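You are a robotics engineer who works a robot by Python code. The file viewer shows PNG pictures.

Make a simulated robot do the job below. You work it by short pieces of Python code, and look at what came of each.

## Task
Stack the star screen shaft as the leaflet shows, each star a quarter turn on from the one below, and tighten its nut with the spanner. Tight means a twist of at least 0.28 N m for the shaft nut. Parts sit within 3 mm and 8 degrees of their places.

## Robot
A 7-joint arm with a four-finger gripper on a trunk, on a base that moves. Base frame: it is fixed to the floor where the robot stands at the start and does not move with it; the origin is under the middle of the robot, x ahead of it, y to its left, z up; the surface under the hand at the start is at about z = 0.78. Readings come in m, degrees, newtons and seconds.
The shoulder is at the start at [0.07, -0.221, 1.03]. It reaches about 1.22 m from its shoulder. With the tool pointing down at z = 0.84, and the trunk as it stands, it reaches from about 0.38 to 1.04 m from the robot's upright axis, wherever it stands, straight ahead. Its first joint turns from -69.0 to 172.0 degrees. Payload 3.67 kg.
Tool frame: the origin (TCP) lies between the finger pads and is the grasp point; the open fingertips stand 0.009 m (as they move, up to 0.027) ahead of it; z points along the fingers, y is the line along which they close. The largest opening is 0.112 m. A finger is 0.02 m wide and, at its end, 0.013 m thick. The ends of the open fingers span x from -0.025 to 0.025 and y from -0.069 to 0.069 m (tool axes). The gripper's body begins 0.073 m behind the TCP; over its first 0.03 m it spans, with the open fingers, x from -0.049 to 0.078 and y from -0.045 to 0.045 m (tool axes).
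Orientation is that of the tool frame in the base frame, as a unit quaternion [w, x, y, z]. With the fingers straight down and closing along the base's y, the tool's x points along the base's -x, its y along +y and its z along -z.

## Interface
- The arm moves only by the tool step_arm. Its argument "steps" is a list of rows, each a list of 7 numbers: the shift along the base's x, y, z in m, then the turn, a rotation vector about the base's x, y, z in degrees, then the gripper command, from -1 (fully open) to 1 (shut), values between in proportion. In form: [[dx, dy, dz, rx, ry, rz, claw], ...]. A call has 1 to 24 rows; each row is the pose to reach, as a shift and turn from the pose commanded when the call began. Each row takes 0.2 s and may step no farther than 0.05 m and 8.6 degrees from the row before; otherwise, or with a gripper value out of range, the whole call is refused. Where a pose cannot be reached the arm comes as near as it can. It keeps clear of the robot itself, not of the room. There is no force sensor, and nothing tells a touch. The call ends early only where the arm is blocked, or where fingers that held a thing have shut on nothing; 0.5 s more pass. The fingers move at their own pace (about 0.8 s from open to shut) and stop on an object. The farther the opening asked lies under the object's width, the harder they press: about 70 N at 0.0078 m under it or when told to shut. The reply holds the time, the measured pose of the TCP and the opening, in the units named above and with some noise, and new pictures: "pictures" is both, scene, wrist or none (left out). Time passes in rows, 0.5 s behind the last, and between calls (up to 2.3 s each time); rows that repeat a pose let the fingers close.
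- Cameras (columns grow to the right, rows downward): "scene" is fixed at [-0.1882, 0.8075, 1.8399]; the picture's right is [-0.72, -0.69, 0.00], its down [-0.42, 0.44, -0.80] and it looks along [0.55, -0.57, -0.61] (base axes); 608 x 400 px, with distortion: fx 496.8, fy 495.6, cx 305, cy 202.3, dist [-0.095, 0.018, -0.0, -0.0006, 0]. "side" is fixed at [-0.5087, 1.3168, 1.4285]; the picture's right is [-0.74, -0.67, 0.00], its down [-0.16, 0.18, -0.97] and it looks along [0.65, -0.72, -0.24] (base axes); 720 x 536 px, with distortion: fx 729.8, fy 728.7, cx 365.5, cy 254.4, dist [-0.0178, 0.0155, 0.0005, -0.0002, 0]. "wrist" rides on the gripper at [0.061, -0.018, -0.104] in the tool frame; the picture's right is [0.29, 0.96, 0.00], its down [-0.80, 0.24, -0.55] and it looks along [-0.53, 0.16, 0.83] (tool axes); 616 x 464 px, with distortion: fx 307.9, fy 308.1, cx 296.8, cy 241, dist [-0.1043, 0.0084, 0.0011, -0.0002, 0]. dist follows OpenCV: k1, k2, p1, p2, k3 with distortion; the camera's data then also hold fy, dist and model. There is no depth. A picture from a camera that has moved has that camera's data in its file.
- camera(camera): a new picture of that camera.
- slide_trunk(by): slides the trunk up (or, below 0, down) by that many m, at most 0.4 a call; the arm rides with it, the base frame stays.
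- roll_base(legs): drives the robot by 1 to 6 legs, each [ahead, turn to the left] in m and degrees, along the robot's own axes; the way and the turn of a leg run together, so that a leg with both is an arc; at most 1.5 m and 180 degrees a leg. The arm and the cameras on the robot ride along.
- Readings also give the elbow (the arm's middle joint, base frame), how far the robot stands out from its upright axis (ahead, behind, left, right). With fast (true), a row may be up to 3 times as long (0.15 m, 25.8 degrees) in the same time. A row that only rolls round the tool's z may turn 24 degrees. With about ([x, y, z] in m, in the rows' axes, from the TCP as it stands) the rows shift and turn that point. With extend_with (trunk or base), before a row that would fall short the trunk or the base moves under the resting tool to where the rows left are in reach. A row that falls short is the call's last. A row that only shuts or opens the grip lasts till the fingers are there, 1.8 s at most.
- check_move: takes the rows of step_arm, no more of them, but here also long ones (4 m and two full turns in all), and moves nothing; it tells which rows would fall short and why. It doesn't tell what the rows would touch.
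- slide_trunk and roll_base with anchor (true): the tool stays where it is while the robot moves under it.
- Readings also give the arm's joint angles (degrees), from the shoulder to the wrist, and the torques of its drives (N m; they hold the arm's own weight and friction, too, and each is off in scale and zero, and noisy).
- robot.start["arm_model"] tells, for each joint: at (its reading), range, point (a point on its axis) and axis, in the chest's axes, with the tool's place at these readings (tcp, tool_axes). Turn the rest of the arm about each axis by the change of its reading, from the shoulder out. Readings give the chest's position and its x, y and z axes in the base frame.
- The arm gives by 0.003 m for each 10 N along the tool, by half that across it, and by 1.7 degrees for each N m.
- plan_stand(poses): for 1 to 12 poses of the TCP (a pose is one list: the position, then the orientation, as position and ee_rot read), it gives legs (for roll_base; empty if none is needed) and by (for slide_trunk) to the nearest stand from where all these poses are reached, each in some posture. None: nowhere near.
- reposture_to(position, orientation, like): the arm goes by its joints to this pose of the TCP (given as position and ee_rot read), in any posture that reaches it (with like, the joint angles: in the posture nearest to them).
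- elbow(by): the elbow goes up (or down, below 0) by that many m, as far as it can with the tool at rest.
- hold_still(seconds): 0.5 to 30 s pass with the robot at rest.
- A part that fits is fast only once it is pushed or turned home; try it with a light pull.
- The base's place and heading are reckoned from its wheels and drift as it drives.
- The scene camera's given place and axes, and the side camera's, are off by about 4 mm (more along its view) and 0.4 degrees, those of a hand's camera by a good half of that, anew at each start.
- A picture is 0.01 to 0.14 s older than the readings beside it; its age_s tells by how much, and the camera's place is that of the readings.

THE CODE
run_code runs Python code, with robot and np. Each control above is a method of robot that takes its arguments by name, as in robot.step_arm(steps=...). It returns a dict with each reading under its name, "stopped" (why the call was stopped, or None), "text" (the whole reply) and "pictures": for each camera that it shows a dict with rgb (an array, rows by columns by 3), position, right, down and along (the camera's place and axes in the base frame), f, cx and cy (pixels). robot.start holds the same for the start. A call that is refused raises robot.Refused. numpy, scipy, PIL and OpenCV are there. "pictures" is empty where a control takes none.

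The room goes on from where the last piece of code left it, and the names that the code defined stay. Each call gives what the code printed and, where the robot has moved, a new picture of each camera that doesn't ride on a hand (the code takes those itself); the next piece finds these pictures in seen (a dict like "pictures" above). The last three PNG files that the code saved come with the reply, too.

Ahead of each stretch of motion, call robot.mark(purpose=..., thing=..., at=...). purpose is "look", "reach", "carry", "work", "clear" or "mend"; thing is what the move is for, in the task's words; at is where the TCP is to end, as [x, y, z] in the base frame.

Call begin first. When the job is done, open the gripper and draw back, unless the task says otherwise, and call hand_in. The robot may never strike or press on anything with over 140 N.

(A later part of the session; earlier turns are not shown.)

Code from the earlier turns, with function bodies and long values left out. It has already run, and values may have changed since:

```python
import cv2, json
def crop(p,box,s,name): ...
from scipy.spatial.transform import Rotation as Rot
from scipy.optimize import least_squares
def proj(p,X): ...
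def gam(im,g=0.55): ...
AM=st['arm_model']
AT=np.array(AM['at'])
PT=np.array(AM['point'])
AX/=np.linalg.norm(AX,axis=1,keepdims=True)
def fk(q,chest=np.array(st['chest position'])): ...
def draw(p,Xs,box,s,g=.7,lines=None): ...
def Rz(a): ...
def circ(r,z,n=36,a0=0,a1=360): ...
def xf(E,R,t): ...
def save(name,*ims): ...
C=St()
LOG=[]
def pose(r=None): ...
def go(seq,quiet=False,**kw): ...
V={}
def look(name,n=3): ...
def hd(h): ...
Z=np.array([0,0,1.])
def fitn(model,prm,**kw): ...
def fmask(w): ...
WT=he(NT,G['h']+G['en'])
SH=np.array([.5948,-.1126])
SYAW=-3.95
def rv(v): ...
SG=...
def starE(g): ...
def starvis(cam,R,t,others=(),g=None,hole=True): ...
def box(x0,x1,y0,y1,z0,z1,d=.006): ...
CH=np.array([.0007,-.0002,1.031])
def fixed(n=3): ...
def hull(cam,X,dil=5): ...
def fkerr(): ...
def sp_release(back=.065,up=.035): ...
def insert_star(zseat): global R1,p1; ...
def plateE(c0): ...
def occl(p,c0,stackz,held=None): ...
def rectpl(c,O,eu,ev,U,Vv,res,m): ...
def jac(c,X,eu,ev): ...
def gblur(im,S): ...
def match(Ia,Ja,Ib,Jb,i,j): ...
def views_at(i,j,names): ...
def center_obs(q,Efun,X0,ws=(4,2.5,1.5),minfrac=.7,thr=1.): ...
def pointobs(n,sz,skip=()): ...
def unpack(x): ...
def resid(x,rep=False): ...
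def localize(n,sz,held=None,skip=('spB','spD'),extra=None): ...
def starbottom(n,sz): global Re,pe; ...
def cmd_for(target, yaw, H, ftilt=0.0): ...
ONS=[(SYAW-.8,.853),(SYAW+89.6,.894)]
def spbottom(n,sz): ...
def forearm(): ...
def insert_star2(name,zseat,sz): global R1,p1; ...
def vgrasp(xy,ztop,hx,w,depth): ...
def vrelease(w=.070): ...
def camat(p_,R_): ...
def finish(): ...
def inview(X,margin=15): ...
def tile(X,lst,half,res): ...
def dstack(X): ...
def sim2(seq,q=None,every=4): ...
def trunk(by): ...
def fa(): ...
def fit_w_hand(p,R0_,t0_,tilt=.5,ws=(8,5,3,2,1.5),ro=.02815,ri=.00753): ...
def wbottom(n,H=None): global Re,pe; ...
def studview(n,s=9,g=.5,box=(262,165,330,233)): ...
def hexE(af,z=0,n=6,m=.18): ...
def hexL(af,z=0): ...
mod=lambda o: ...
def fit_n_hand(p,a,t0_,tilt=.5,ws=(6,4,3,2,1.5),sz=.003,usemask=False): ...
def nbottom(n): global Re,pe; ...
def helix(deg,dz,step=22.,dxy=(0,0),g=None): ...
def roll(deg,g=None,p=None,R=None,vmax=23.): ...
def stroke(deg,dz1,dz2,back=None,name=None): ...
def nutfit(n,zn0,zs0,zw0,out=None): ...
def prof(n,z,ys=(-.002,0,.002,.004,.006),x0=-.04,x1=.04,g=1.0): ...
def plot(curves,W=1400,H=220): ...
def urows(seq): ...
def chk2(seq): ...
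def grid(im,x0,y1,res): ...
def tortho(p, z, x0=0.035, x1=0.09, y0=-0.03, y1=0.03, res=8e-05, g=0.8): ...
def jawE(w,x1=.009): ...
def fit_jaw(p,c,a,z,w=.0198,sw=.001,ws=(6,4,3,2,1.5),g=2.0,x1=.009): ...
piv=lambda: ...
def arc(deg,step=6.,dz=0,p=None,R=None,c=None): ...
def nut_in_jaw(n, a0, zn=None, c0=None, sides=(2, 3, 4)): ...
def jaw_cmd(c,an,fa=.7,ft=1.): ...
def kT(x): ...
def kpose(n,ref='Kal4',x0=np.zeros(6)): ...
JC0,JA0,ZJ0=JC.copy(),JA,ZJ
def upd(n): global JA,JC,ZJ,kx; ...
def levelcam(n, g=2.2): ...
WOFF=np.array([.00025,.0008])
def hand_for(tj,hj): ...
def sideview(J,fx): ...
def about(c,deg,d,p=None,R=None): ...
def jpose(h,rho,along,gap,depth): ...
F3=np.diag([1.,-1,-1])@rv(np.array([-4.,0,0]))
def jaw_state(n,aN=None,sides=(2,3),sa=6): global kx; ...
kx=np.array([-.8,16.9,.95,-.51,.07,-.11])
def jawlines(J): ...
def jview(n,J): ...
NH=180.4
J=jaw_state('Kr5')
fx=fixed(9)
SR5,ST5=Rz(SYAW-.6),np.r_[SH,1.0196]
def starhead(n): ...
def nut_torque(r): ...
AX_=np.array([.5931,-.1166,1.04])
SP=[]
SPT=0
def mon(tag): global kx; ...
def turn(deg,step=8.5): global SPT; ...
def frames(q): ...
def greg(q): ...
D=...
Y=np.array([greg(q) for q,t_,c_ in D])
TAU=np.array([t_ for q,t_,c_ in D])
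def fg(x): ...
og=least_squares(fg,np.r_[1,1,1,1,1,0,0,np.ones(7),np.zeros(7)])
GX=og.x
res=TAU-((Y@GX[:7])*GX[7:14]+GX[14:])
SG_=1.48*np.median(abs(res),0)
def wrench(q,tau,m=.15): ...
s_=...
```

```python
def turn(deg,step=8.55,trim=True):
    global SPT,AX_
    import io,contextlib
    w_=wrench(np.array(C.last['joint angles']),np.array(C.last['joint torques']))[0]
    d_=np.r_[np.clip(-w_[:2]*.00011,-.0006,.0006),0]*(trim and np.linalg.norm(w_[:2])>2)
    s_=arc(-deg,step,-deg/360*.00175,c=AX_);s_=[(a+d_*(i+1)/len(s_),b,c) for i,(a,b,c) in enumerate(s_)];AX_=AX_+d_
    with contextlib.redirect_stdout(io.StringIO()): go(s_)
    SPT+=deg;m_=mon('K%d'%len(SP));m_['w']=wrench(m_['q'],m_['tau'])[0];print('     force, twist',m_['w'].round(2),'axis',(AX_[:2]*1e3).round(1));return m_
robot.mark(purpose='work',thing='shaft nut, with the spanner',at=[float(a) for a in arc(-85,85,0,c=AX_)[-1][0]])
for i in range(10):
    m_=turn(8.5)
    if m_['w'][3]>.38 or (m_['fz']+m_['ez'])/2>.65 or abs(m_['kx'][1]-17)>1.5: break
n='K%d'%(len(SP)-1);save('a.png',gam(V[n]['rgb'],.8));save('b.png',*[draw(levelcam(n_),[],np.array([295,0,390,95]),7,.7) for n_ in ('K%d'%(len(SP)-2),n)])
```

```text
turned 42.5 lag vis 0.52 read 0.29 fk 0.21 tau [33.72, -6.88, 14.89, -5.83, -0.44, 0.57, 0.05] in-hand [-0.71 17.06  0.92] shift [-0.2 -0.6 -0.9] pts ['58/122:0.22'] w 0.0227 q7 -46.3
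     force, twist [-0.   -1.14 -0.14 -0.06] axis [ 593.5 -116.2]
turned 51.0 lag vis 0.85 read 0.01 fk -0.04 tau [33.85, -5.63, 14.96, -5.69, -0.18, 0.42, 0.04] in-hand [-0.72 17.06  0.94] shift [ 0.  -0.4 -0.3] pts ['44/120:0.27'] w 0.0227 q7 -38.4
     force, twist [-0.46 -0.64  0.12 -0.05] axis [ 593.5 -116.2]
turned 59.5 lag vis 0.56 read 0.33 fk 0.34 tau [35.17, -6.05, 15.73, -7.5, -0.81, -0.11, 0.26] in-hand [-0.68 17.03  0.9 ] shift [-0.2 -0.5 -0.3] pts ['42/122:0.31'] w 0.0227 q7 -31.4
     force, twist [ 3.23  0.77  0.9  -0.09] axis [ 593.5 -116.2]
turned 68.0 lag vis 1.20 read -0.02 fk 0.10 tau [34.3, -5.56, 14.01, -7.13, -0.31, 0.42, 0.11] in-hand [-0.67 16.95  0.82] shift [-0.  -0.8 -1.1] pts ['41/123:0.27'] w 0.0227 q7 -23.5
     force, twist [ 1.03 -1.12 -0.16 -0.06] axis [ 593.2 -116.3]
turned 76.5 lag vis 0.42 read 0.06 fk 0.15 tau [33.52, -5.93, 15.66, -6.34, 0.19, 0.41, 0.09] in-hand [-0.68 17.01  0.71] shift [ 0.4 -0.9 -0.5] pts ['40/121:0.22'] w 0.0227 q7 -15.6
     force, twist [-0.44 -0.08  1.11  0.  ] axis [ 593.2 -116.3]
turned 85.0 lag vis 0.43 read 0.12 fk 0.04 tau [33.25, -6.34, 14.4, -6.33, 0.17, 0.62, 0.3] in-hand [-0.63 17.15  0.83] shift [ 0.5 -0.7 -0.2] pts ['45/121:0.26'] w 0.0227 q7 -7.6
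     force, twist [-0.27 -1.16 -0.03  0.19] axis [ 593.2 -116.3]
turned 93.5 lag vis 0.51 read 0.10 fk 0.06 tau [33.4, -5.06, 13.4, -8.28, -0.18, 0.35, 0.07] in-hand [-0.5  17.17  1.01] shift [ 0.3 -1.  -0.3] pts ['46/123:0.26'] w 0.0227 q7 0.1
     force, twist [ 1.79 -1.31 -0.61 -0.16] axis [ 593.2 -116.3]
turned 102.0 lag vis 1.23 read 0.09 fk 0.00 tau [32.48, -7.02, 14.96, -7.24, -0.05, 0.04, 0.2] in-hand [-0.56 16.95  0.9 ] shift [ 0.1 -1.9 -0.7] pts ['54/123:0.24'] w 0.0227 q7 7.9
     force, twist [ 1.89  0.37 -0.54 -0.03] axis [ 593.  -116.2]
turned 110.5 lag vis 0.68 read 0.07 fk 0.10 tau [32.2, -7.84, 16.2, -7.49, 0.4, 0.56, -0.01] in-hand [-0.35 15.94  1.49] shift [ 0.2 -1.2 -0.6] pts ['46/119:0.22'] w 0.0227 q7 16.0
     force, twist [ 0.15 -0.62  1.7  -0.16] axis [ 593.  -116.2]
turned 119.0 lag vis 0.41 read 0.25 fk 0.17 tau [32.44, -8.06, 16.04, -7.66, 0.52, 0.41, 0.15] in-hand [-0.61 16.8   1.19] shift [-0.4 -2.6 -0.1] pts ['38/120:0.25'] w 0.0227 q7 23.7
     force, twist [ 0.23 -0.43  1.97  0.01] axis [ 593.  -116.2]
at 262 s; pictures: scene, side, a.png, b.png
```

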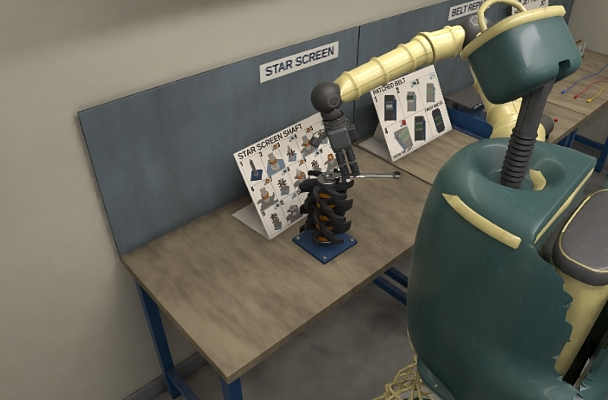

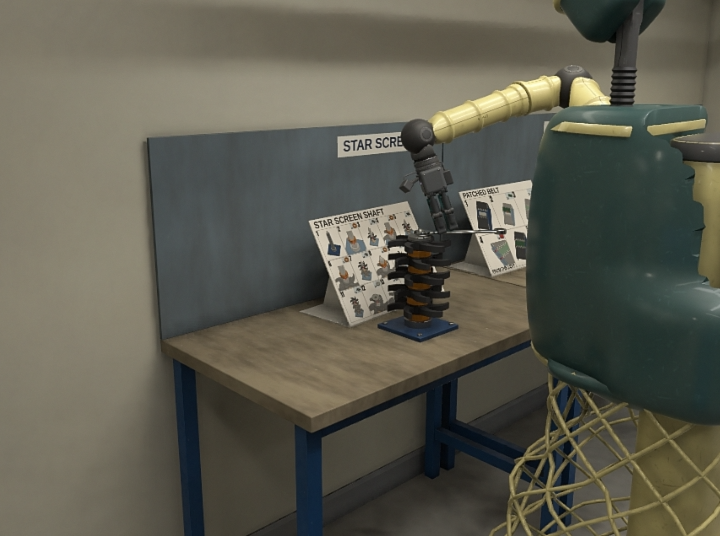

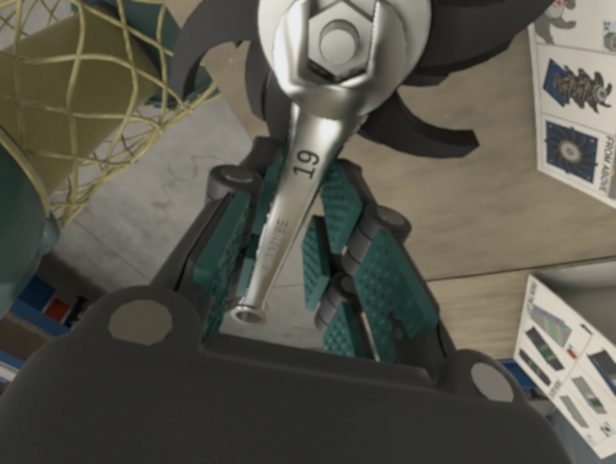

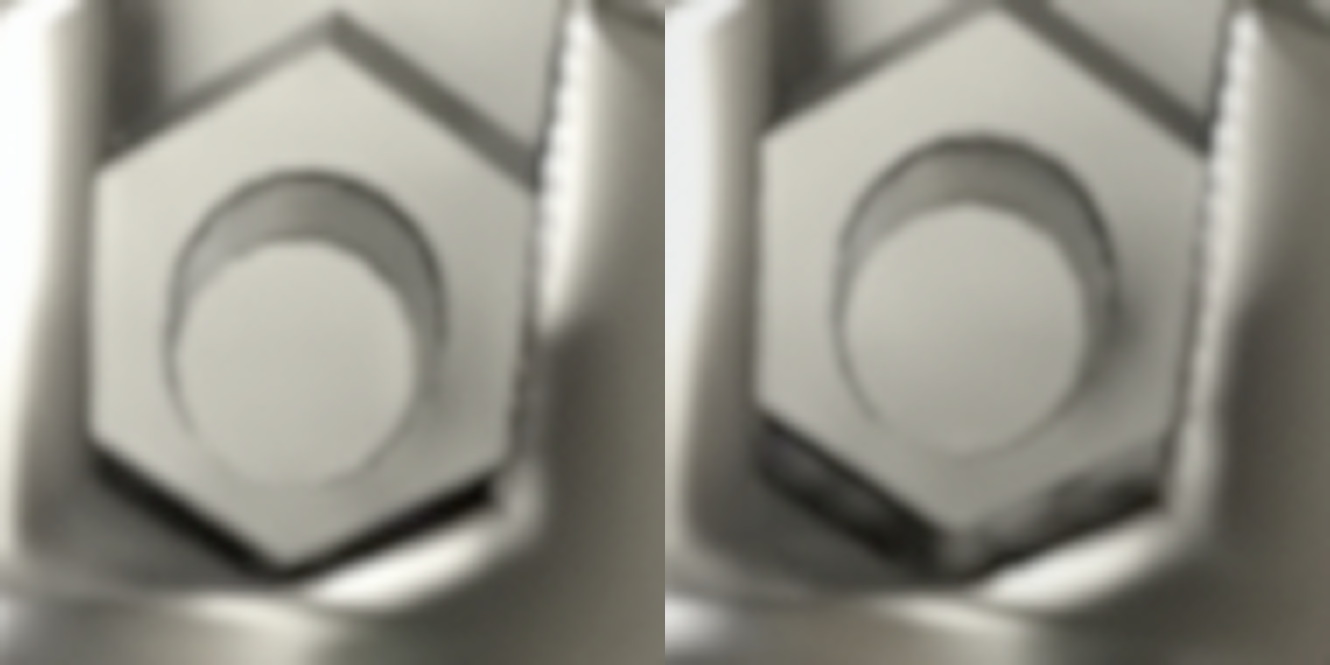

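```python
kx0=np.array([-.72,17.05,.93,-.5,.07,-.11]);kx=kx0.copy()
def turn(deg,step=8.55,trim=True,extra=np.zeros(3)):
    global SPT,AX_,kx
    import io,contextlib
    w_=wrench(np.array(C.last['joint angles']),np.array(C.last['joint torques']))[0]
    d_=np.r_[np.clip(-w_[:2]*.00011,-.0006,.0006),0]*(trim and np.linalg.norm(w_[:2])>2)+extra
    s_=arc(-deg,step,-deg/360*.00175,c=AX_);s_=[(a+d_*(i+1)/len(s_),b,c) for i,(a,b,c) in enumerate(s_)];AX_=AX_+d_
    with contextlib.redirect_stdout(io.StringIO()): go(s_)
    SPT+=deg;m_=mon('K%d'%len(SP));kx=kx0.copy();m_['w']=wrench(m_['q'],m_['tau'])[0];print('     force, twist',m_['w'].round(2),'axis',(AX_[:2]*1e3).round(1));return m_
print(robot.check_move(steps=urows(arc(-170,8.5,0,c=AX_)))['text'])
robot.mark(purpose='work',thing='shaft nut, with the spanner',at=[float(a) for a in arc(-60,60,0,c=AX_)[-1][0]])
for i in range(7):
    m_=turn(8.5,extra=.0006*hd(55)*(i<2))
    if m_['w'][3]>.35 or (m_['fz']+m_['ez'])/2>.65 or abs(m_['kx'][1]-17)>2.5: break
n='K%d'%(len(SP)-1);save('a.png',gam(V[n]['rgb'],.8));save('b.png',*[draw(levelcam(n_),[],np.array([295,0,390,95]),7,.7) for n_ in ('K%d'%(len(SP)-2),n)])
fx=fixed(9);crop(gam(fx[1]['rgb'],.7),(395,205,525,260),11,'c.png')
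```

```text
every row is in reach
turned 127.5 lag vis 0.76 read -0.15 fk -0.11 tau [31.77, -6.32, 13.92, -6.51, 0.41, -0.33, -0.01] in-hand [-0.73 17.13  0.95] shift [ 0.1 -1.4 -0.9] pts ['40/123:0.33'] w 0.0227 q7 31.8
     force, twist [ 1.08  1.13 -1.47 -0.11] axis [ 593.3 -115.7]
turned 136.0 lag vis 0.78 read -0.34 fk -0.42 tau [31.0, -8.68, 16.63, -7.93, 0.6, -0.52, -0.13] in-hand [-0.78 17.11  0.91] shift [ 0.2 -1.8 -0.7] pts ['40/121:0.34'] w 0.0227 q7 39.7
     force, twist [ 1.39  2.62  0.69 -0.14] axis [ 593.6 -115.2]
turned 144.5 lag vis 0.24 read -0.16 fk -0.23 tau [32.04, -8.84, 14.07, -7.25, 0.69, -0.38, 0.22] in-hand [-0.73 17.15  0.95] shift [ 0.2 -1.5 -0.8] pts ['44/120:0.25'] w 0.0227 q7 47.4
     force, twist [ 0.83  1.08 -0.56  0.16] axis [ 593.5 -115.5]
turned 153.0 lag vis 0.75 read -0.07 fk -0.10 tau [32.7, -7.07, 15.07, -8.16, 0.01, -0.72, 0.14] in-hand [-0.77 17.14  0.93] shift [-0.  -1.5 -1.2] pts ['48/123:0.23'] w 0.0227 q7 54.8
     force, twist [3.76 0.67 0.53 0.01] axis [ 593.5 -115.5]
turned 161.5 lag vis 0.27 read 0.01 fk -0.05 tau [32.38, -7.64, 15.34, -7.36, 0.34, -0.29, 0.36] in-hand [-0.74 17.12  0.88] shift [ 0.4 -1.4 -1. ] pts ['53/122:0.24'] w 0.0227 q7 62.6
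     force, twist [ 1.77 -0.81  1.56  0.17] axis [ 593.1 -115.5]
turned 170.0 lag vis 0.68 read -0.04 fk -0.11 tau [31.98, -9.47, 14.57, -7.04, 0.8, -0.49, 0.29] in-hand [-0.54 17.19  0.98] shift [ 0.3 -1.4 -0.6] pts ['47/122:0.25'] w 0.0227 q7 70.5
     force, twist [0.31 0.53 0.75 0.21] axis [ 593.1 -115.5]
turned 178.5 lag vis 0.45 read -0.14 fk -0.19 tau [29.66, -8.64, 15.34, -8.56, 0.26, -0.83, -0.21] in-hand [-0.68 17.23  0.92] shift [ 0.3 -1.9 -1. ] pts ['43/119:0.37'] w 0.0227 q7 78.8
     force, twist [ 2.77  1.42 -0.81 -0.21] axis [ 593.1 -115.5]
at 266 s; pictures: scene, side, a.png, b.png, c.png
```

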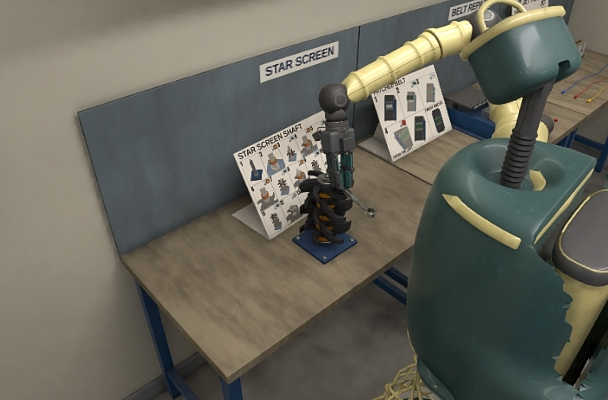

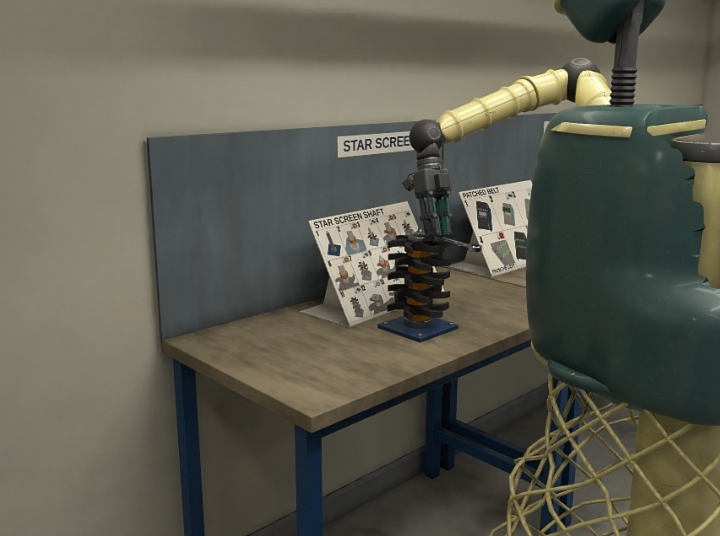

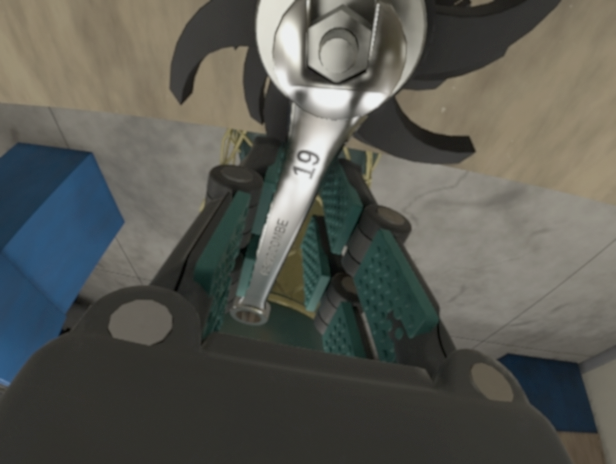

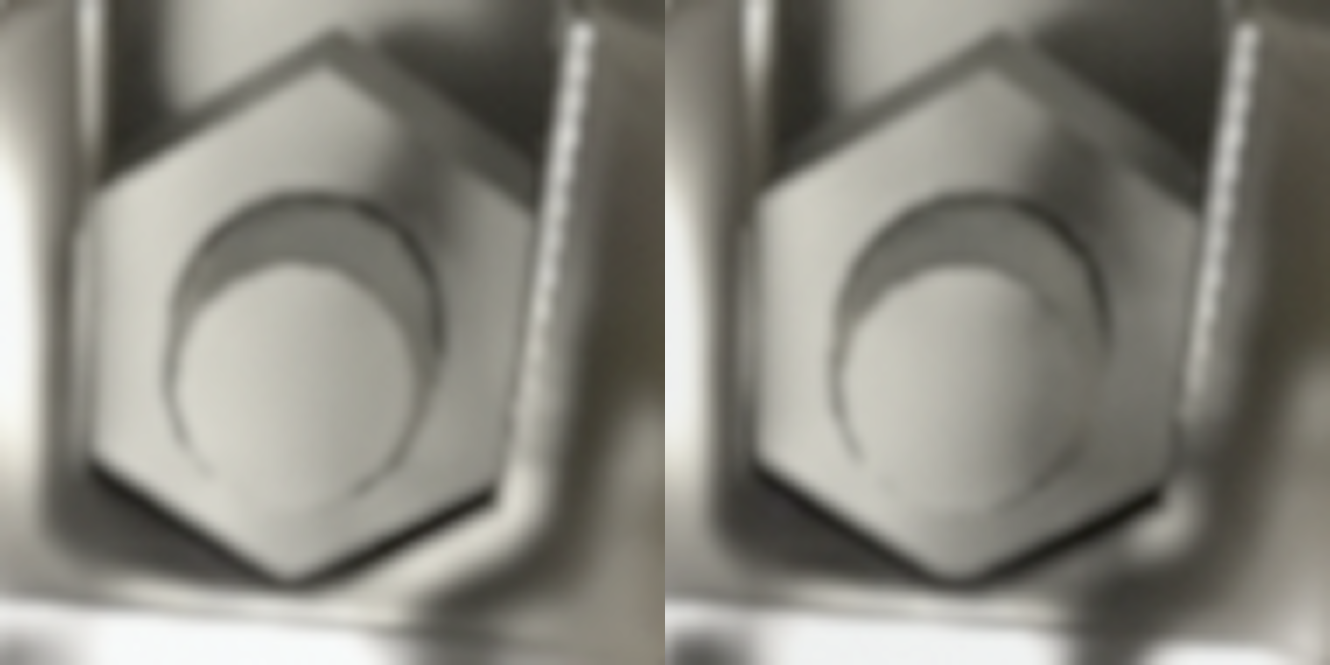

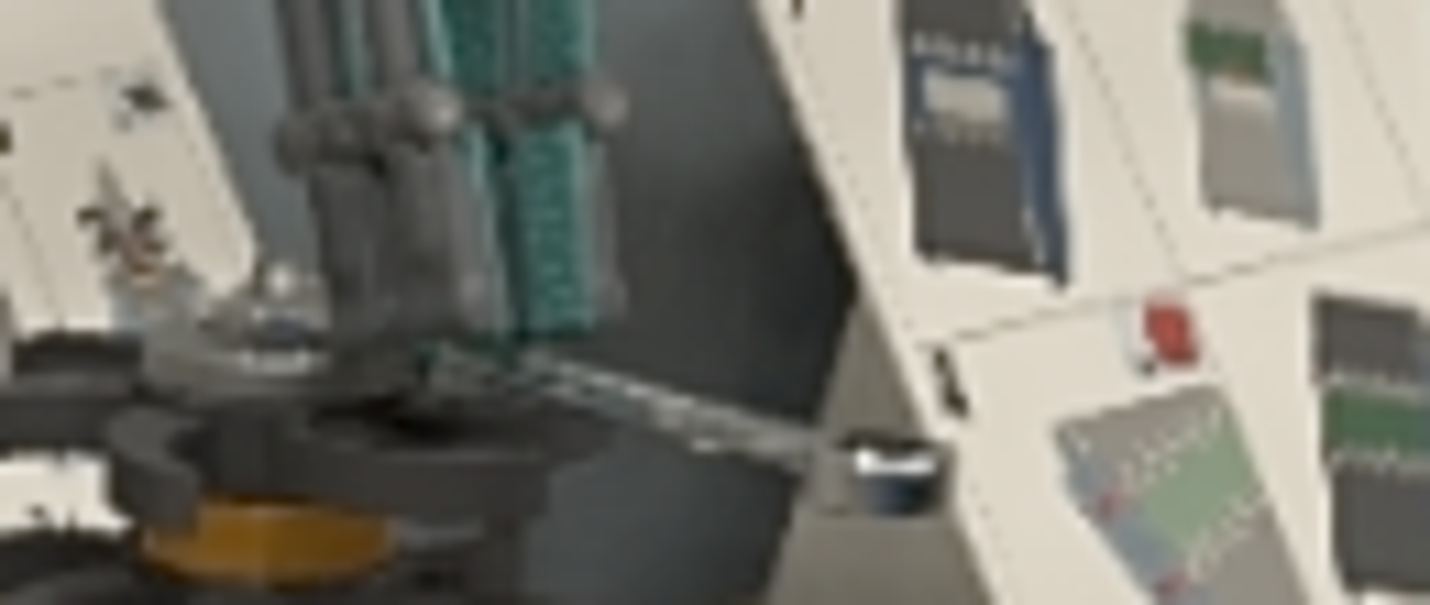

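```python
import inspect
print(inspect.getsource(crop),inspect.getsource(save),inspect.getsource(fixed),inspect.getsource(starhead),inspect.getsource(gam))
p=look('now0',4)
from PIL import Image
Image.fromarray(np.clip(p['rgb'],0,255).astype(np.uint8)).resize((1232,928),Image.BICUBIC).save('now_w.png')
for m in SP: print(m['a'],round(m['lag'],2),round(m['ez'],2),round(m['fz'],2),m.get('w'))
```

```text
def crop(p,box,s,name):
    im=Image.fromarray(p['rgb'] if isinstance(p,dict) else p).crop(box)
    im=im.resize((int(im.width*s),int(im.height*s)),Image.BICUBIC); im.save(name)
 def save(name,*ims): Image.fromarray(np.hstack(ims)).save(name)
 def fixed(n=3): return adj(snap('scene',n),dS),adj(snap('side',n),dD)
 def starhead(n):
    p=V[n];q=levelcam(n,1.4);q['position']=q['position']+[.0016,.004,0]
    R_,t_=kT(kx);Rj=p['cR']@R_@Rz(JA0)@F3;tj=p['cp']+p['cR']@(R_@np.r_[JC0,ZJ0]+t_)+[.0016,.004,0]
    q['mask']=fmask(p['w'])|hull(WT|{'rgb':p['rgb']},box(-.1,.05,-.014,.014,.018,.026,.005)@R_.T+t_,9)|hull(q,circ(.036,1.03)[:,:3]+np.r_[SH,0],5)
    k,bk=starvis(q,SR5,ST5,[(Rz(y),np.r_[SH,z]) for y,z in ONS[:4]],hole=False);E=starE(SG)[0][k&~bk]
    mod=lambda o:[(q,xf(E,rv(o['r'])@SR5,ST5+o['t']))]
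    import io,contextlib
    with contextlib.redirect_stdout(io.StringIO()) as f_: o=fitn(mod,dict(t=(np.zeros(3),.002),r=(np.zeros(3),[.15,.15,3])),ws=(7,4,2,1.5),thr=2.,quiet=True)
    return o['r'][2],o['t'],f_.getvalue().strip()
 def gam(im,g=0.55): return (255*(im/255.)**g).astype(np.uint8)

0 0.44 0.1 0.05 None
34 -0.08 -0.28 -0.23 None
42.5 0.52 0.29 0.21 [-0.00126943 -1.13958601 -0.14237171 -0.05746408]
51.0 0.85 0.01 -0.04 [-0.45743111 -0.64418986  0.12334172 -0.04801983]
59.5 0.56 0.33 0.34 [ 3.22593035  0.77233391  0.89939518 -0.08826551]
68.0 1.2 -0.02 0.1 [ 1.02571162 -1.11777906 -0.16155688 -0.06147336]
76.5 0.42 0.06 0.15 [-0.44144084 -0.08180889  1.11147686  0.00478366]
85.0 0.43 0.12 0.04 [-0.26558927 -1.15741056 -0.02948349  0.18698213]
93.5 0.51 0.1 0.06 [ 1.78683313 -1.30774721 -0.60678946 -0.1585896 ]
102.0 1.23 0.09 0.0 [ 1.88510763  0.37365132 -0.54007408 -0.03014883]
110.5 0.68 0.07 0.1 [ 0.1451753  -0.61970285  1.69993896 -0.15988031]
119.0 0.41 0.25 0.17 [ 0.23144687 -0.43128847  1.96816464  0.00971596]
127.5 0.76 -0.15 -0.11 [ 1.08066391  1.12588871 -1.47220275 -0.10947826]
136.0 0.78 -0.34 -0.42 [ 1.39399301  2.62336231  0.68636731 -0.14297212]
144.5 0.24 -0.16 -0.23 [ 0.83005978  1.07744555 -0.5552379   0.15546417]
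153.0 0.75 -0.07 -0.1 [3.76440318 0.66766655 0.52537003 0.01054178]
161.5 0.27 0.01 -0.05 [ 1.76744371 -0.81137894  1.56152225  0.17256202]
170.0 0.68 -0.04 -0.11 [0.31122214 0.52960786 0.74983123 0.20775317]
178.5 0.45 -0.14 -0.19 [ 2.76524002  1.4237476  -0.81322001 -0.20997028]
at 266 s; pictures: now_w.png
```

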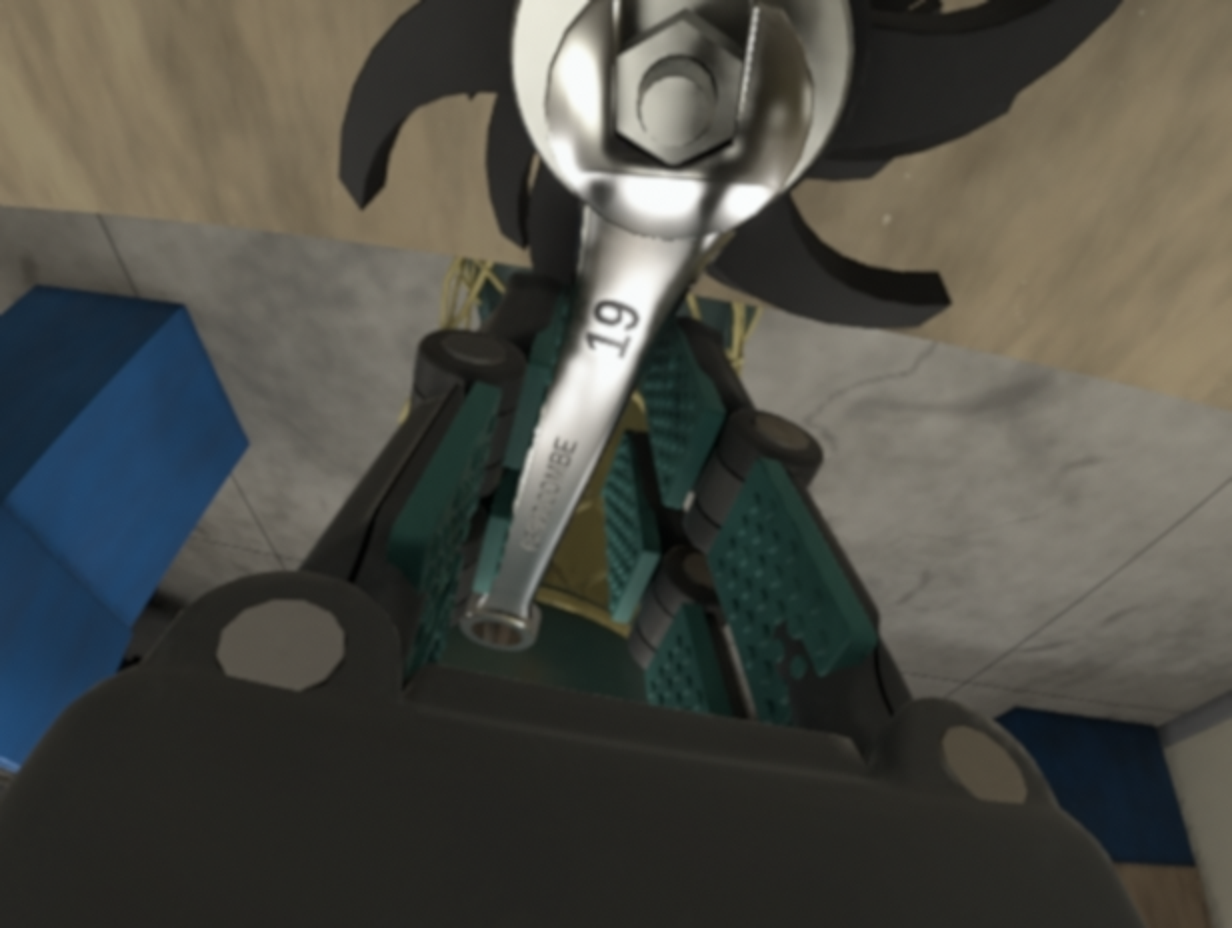

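```python
e_=arc(-76.5,8.55,0,c=AX_)[-1][0]
robot.mark(purpose='work',thing='shaft nut, with the spanner',at=[float(v) for v in e_])
for i in range(9):
    m_=turn(8.5)
    if m_['w'][3]>.35 or (m_['fz']+m_['ez'])/2>.65 or np.linalg.norm(m_['w'][:3])>8: break
crop(V['K%d'%(len(SP)-1)],(180,0,500,240),3,'k.png')
```

```text
turned 187.0 lag vis 0.09 read -0.41 fk -0.37 tau [30.26, -8.52, 15.45, -7.56, 1.0, -1.32, -0.17] in-hand [-0.75 17.29  0.98] shift [ 0.5 -1.5 -1.3] pts ['40/123:0.31'] w 0.0227 q7 86.8
     force, twist [ 0.5   3.67  0.09 -0.02] axis [ 592.8 -115.7]
turned 195.5 lag vis -0.15 read -0.25 fk -0.15 tau [29.42, -8.5, 14.75, -7.09, 0.66, -1.01, 0.1] in-hand [-0.74 17.3   0.89] shift [ 0.3 -1.3 -0.1] pts ['41/122:0.31'] w 0.0227 q7 94.6
     force, twist [ 0.78  1.59 -0.94  0.09] axis [ 592.7 -116.1]
turned 204.0 lag vis -0.05 read -0.07 fk -0.05 tau [29.68, -7.62, 12.98, -7.45, 0.71, -0.61, 0.04] in-hand [-0.67 17.33  0.82] shift [ 0.1 -1.1  1. ] pts ['44/119:0.26'] w 0.0227 q7 102.7
     force, twist [-0.07 -0.31 -1.14 -0.08] axis [ 592.7 -116.1]
turned 212.5 lag vis -0.02 read -0.01 fk -0.15 tau [30.7, -8.77, 12.88, -8.02, 0.33, -0.36, 0.06] in-hand [-0.59 17.35  0.84] shift [ 0.6 -1.   1. ] pts ['46/121:0.24'] w 0.0227 q7 111.4
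     force, twist [ 0.48 -2.09 -0.02 -0.13] axis [ 592.7 -116.1]
turned 221.0 lag vis 0.64 read 0.08 fk 0.18 tau [31.07, -7.01, 14.24, -7.54, 0.49, -0.62, 0.13] in-hand [-0.58 17.37  0.83] shift [ 0.3 -1.   1.1] pts ['52/122:0.28'] w 0.0227 q7 119.7
     force, twist [-0.47 -1.27  2.04 -0.05] axis [ 592.7 -115.9]
turned 229.5 lag vis 0.42 read 0.04 fk 0.03 tau [30.53, -7.48, 13.12, -8.57, 0.06, -0.64, 0.28] in-hand [-0.65 17.45  0.86] shift [ 0.4 -0.9  1.2] pts ['48/119:0.25'] w 0.0227 q7 128.4
     force, twist [ 1.17 -2.3   0.71  0.16] axis [ 592.7 -115.9]
turned 238.0 lag vis 0.87 read 0.08 fk 0.14 tau [30.76, -8.6, 12.67, -9.59, -0.23, -0.95, 0.1] in-hand [-0.84 18.38  0.65] shift [ 0.5 -1.2  1.3] pts ['43/121:0.28'] w 0.0227 q7 137.4
     force, twist [ 2.41 -1.55  0.42  0.09] axis [ 592.5 -115.6]
turned 246.5 lag vis 0.55 read 0.12 fk 0.10 tau [30.15, -7.9, 12.2, -9.29, -0.21, -0.07, 0.12] in-hand [-0.37 18.66  2.14] shift [ 0.8 -1.5  1.9] pts ['40/122:0.30'] w 0.0227 q7 146.8
     force, twist [ 0.32 -4.35  1.58 -0.05] axis [ 592.3 -115.4]
turned 255.0 lag vis 0.43 read 0.21 fk 0.24 tau [30.23, -8.8, 12.19, -8.61, -0.03, -0.6, 0.11] in-hand [ 0.37 17.72  3.89] shift [ 0.4 -1.8  2.1] pts ['41/123:0.31'] w 0.0227 q7 156.0
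     force, twist [-0.47 -1.79  1.18 -0.08] axis [ 592.2 -115. ]
at 272 s; pictures: scene, side, k.png
```

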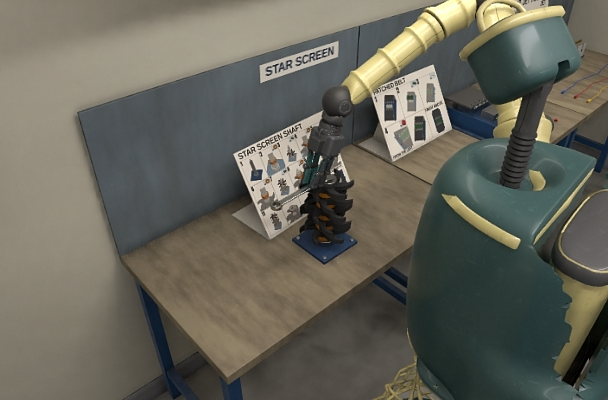

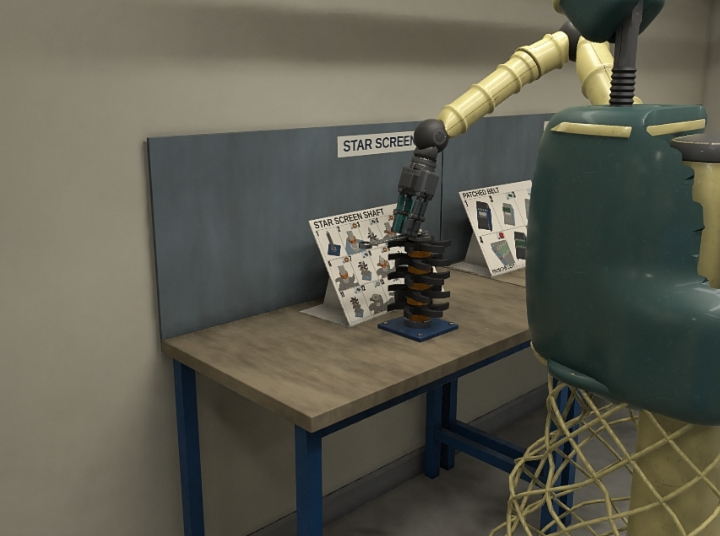

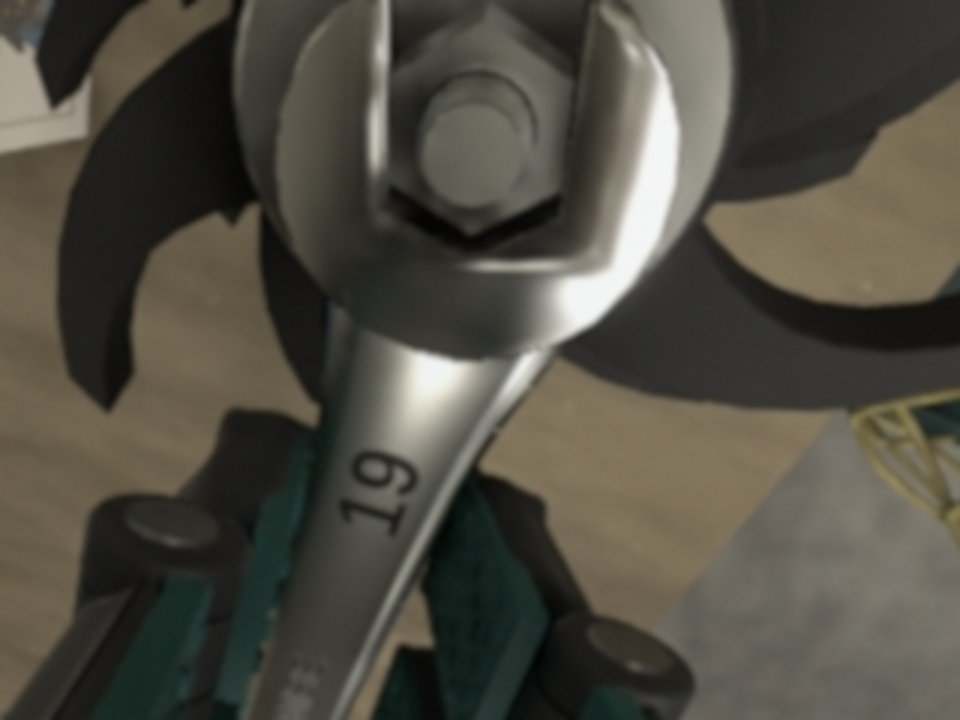

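```python
ims=[]
for n in ['K0','K3','K6','K9','K12','K15','K18','K20','K22','K24','K26','K27']:
    a=V[n]['f32'][0:95,295:390]
    im=Image.fromarray(np.clip(a,0,255).astype(np.uint8)).resize((380,380),Image.BICUBIC);ims.append(np.array(im))
Image.fromarray(np.vstack([np.hstack(ims[i:i+4]) for i in (0,4,8)])).save('seq.png')
sc,sd=fixed(8)
c=proj(sd,np.array([[SH[0],SH[1],1.035]]))[0];crop(sd,(int(c[0]-60),int(c[1]-40),int(c[0]+60),int(c[1]+40)),10,'sd.png')
c=proj(sc,np.array([[SH[0],SH[1],1.035]]))[0];crop(sc,(int(c[0]-60),int(c[1]-40),int(c[0]+60),int(c[1]+40)),10,'sc.png')
q=levelcam('K27');print(q['position'],q['position']-np.r_[AX_])
```

```text
[ 0.59522755 -0.14698586  1.14686766] [ 0.00298796 -0.03202205  0.10686766]
at 272 s; pictures: seq.png, sd.png, sc.png
```

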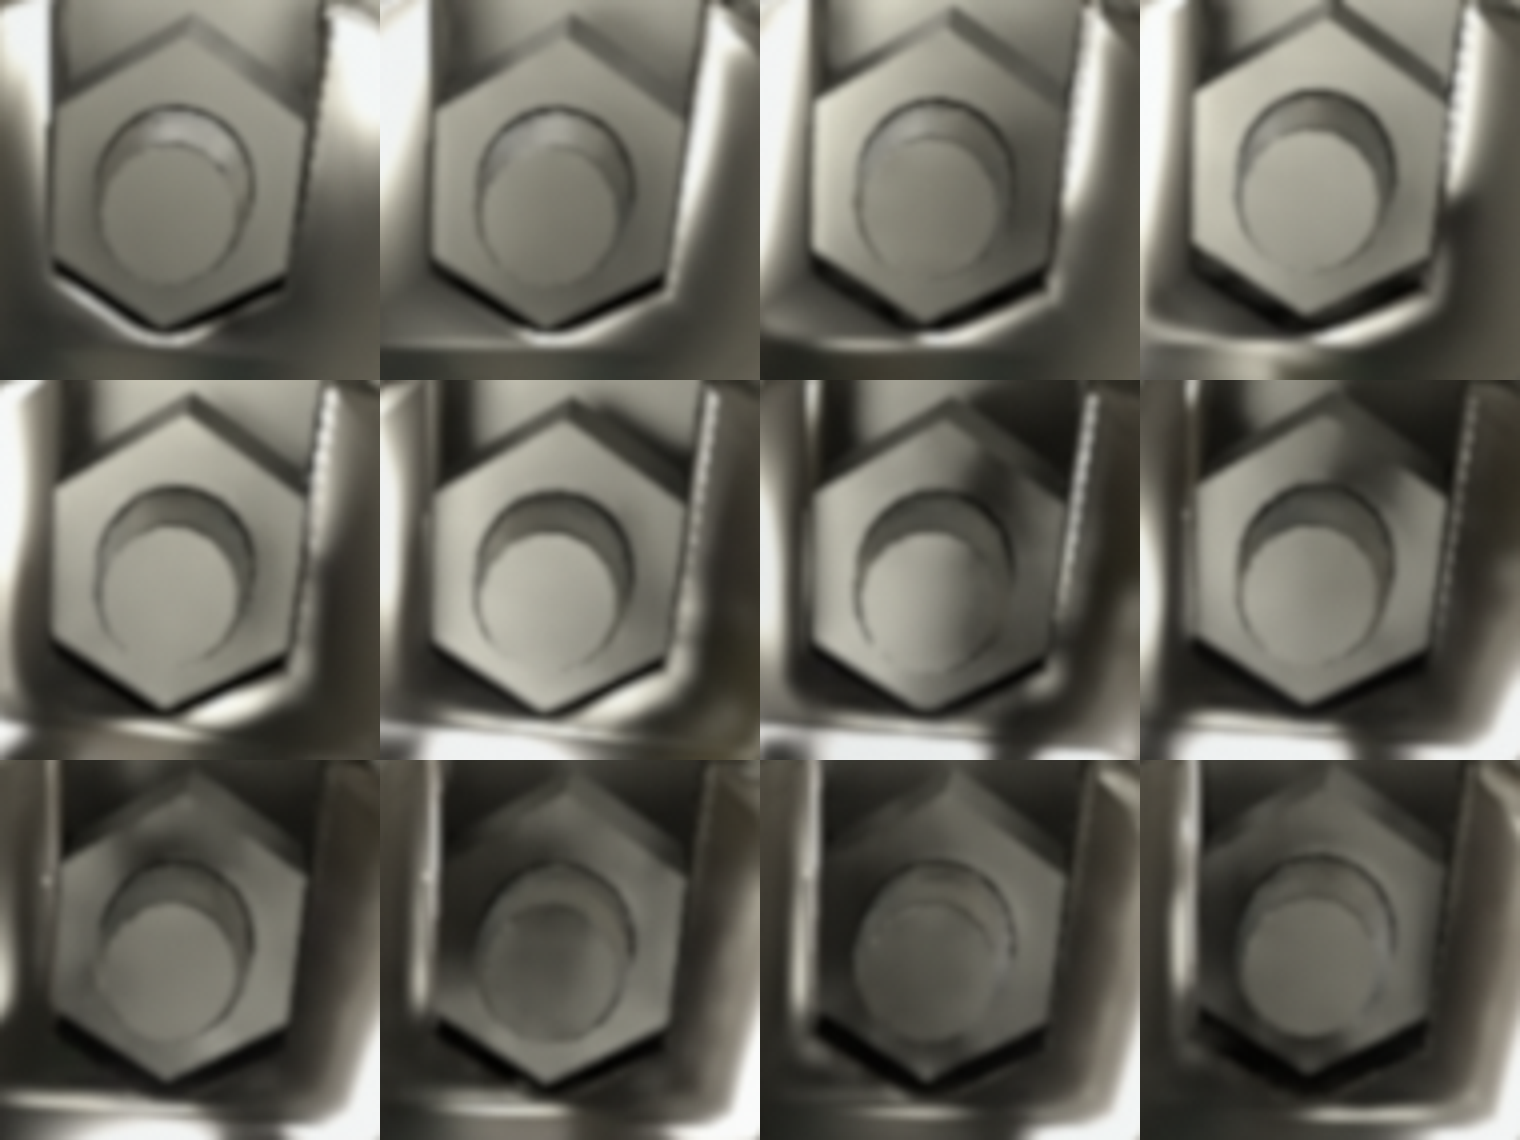

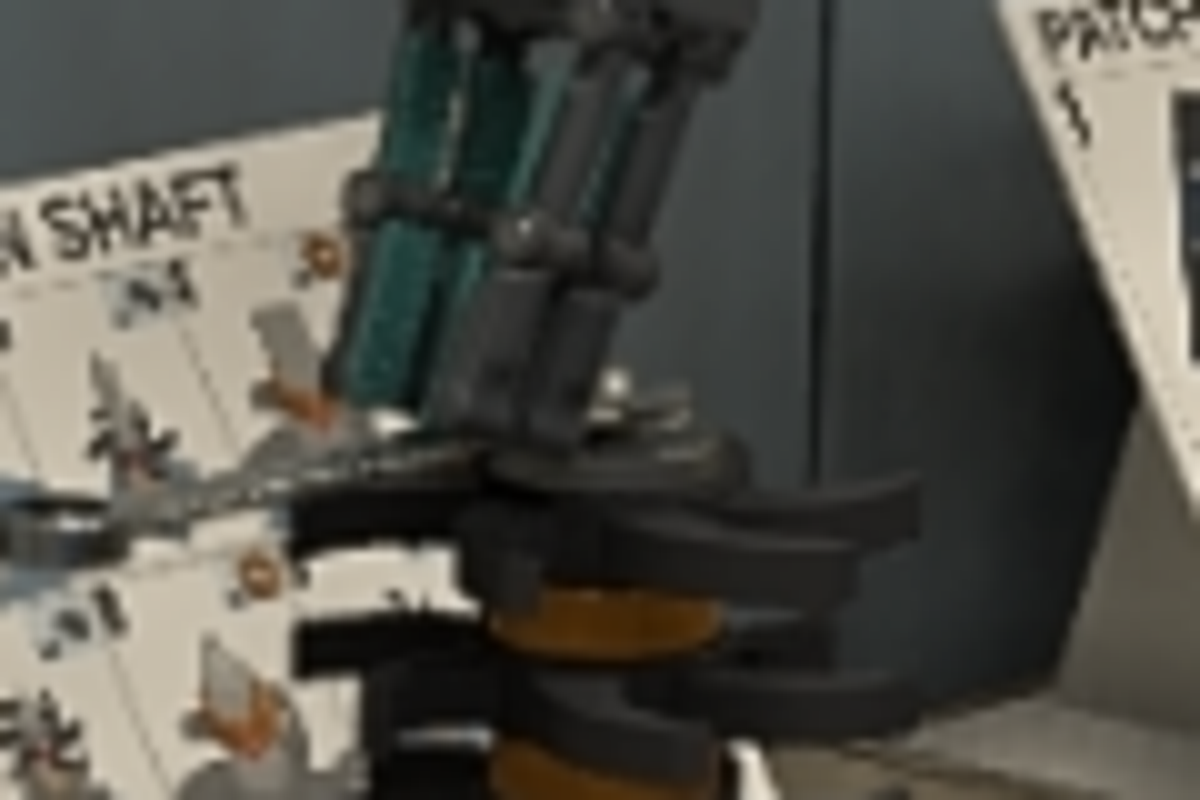

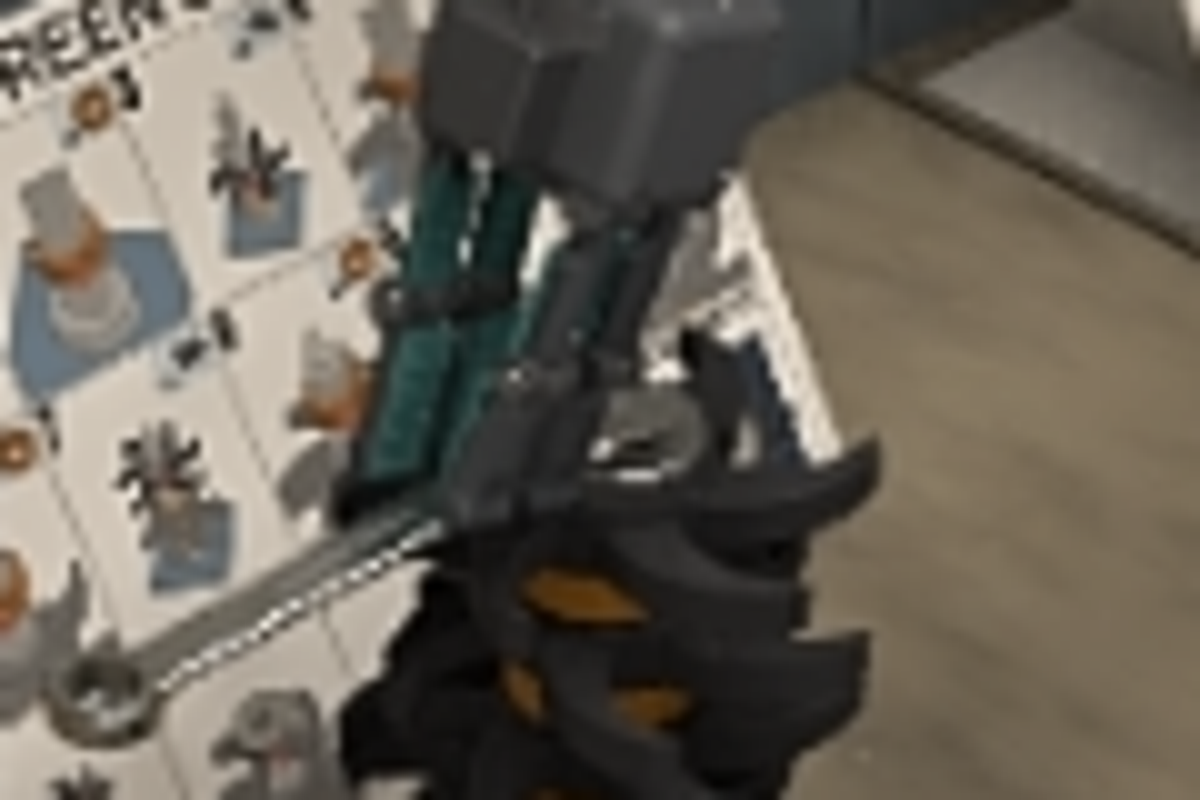

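```python
print(robot.check_move(steps=urows(arc(-8.5*16,8.55,0,c=AX_)))['text'])
sim2(arc(-8.5*12,8.55,0,c=AX_),every=1)
RNG=np.array(AM['range'])
q0=np.array(C.last['joint angles'])
def ikm(q,p,R,ch=None,m=3):
    ch=CH if ch is None else ch
    def f(x):
        pp,RR=fk(x,ch)[:2];return np.r_[(pp-p)*1e3,Rot.from_matrix(RR@R.T).as_rotvec(degrees=True)*3,(x-q)*.01]
    o=least_squares(f,np.clip(q,RNG[:,0]+m+.01,RNG[:,1]-m-.01),bounds=(RNG[:,0]+m,RNG[:,1]-m));return o.x,np.linalg.norm(o.fun[:6])
q=q0.copy()
for i,(p_,R_,g_) in enumerate(arc(-8.5*16,8.55,0,c=AX_)):
    q,e=ikm(q,p_,R_);print(SPT+8.5*(i+1),q.round(0),round(e,2),fk(q,CH)[2][3].round(2))
```

```text
would fall short: row 7, 8, 9, 10, 11, 12, 13, 14, 15, 16 (row 7: joint 5, 7 at its end (1 is at the shoulder); short by 0.004 m and 7.0 degrees; another posture of the arm reaches the last pose; with extend_with the robot looks for a place from which the rows are in reach)
0 [ 0.597 -0.055  1.064] [141.  31.  39. 127. 118.  35. 166.] elb [ 0.38 -0.47  1.54] sw 46 d_stack 0.229
1 [ 0.605 -0.057  1.064] [148.  22.  29. 127. 129.  25. 166.] elb [ 0.36 -0.4   1.6 ] sw 33 d_stack 0.229
2 [ 0.614 -0.059  1.064] [151.  15.  24. 127. 138.  19. 168.] elb [ 0.34 -0.34  1.63] sw 24 d_stack 0.229
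3 [ 0.622 -0.063  1.064] [153.   9.  21. 127. 148.  16. 168.] elb [ 0.33 -0.29  1.65] sw 17 d_stack 0.229
4 [ 0.629 -0.068  1.064] [155.   4.  18. 127. 157.  13. 168.] elb [ 0.32 -0.25  1.66] sw 11 d_stack 0.229
5 [ 0.636 -0.074  1.064] [156.   1.  16. 126. 162.  12. 172.] elb [ 0.32 -0.22  1.67] sw 7 d_stack 0.229
6 [ 0.641 -0.081  1.064] [156.  -3.  14. 126. 166.  12. 177.] elb [ 0.31 -0.19  1.67] sw 3 d_stack 0.229
7 [ 0.646 -0.088  1.064] [157.  -6.  13. 125. 170.  12. 182.] elb [ 0.31 -0.16  1.67] sw -0 d_stack 0.229
8 [ 0.649 -0.097  1.064] [157.  -9.  11. 125. 175.  13. 187.] elb [ 0.3  -0.13  1.67] sw -4 d_stack 0.229
9 [ 0.651 -0.105  1.064] [158. -12.   9. 125. 179.  14. 191.] elb [ 0.3  -0.11  1.66] sw -8 d_stack 0.229
10 [ 0.652 -0.114  1.064] [158. -15.   7. 124. 183.  16. 196.] elb [ 0.29 -0.08  1.66] sw -11 d_stack 0.229
11 [ 0.652 -0.123  1.064] [158. -18.   6. 124. 188.  18. 200.] elb [ 0.29 -0.05  1.65] sw -15 d_stack 0.229
263.5 [141.  31.  39. 127. 118.  35. 166.] 0.0 [ 0.38 -0.47  1.54]
272.0 [147.  23.  31. 127. 126.  27. 169.] 0.0 [ 0.36 -0.41  1.6 ]
280.5 [151.  16.  25. 127. 136.  20. 169.] 0.0 [ 0.35 -0.35  1.63]
289.0 [153.  10.  21. 127. 146.  16. 169.] 0.0 [ 0.33 -0.29  1.65]
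297.5 [155.   5.  18. 127. 156.  14. 169.] 0.0 [ 0.32 -0.25  1.66]
306.0 [155.   3.  16. 126. 161.  13. 169.] 9.93 [ 0.32 -0.24  1.66]
314.5 [154.   5.  15. 126. 161.  13. 169.] 31.5 [ 0.33 -0.26  1.66]
323.0 [154.   7.  14. 125. 161.  13. 169.] 52.97 [ 0.33 -0.28  1.66]
331.5 [154.  10.  13. 126. 161.  12. 169.] 74.36 [ 0.33 -0.3   1.65]
340.0 [153.  12.  12. 126. 161.  11. 169.] 95.66 [ 0.33 -0.32  1.65]
348.5 [153.  15.  11. 127. 161.   9. 169.] 116.86 [ 0.33 -0.35  1.64]
357.0 [153.  18.  10. 128. 161.   6. 169.] 137.9 [ 0.33 -0.37  1.64]
365.5 [154.  21.   9. 129. 161.   2. 169.] 158.72 [ 0.32 -0.4   1.63]
374.0 [153.  25.   7. 132. 161.  -3. 169.] 179.15 [ 0.31 -0.44  1.61]
382.5 [153.  31.   6. 135. 161. -11. 169.] 198.92 [ 0.31 -0.49  1.59]
391.0 [151.  38.   6. 139. 161. -23. 169.] 217.47 [ 0.3  -0.54  1.55]
at 272 s; pictures: scene, side
```

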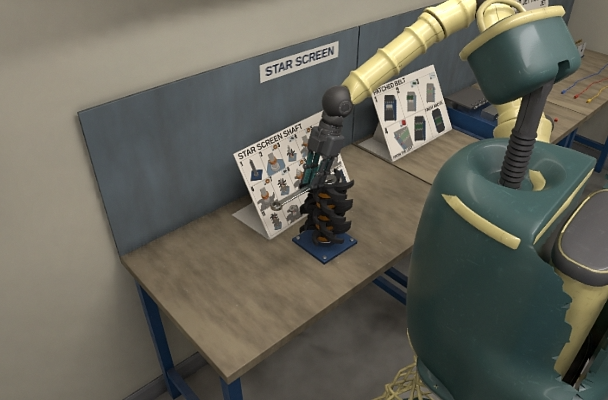

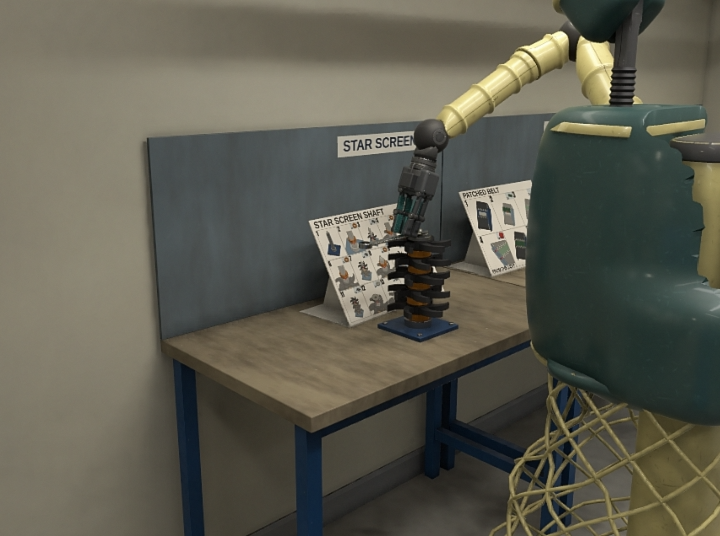

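```python
def topv(n,z=1.04,half=.04,res=.0001):
    q=levelcam(n,1.0);a=SP[int(n[1:])]['a'];h=180.4-a
    u=np.arange(-half,half,res);U,Wv=np.meshgrid(u,u)
    X=np.r_[AX_[:2],z]+U.ravel()[:,None]*hd(h-90)-Wv.ravel()[:,None]*hd(h)
    uv=proj(q,X).reshape(len(u),len(u),2).astype(np.float32)
    return np.clip(cv2.remap(V[n]['f32'],uv[...,0],uv[...,1],cv2.INTER_CUBIC),0,255).astype(np.uint8)
save('tv.png',topv('K3'),topv('K12'))
save('tv2.png',topv('K20'),topv('K27'))
print(WOFF)
```

```text
[0.00025 0.0008 ]
at 272 s; pictures: tv.png, tv2.png
```

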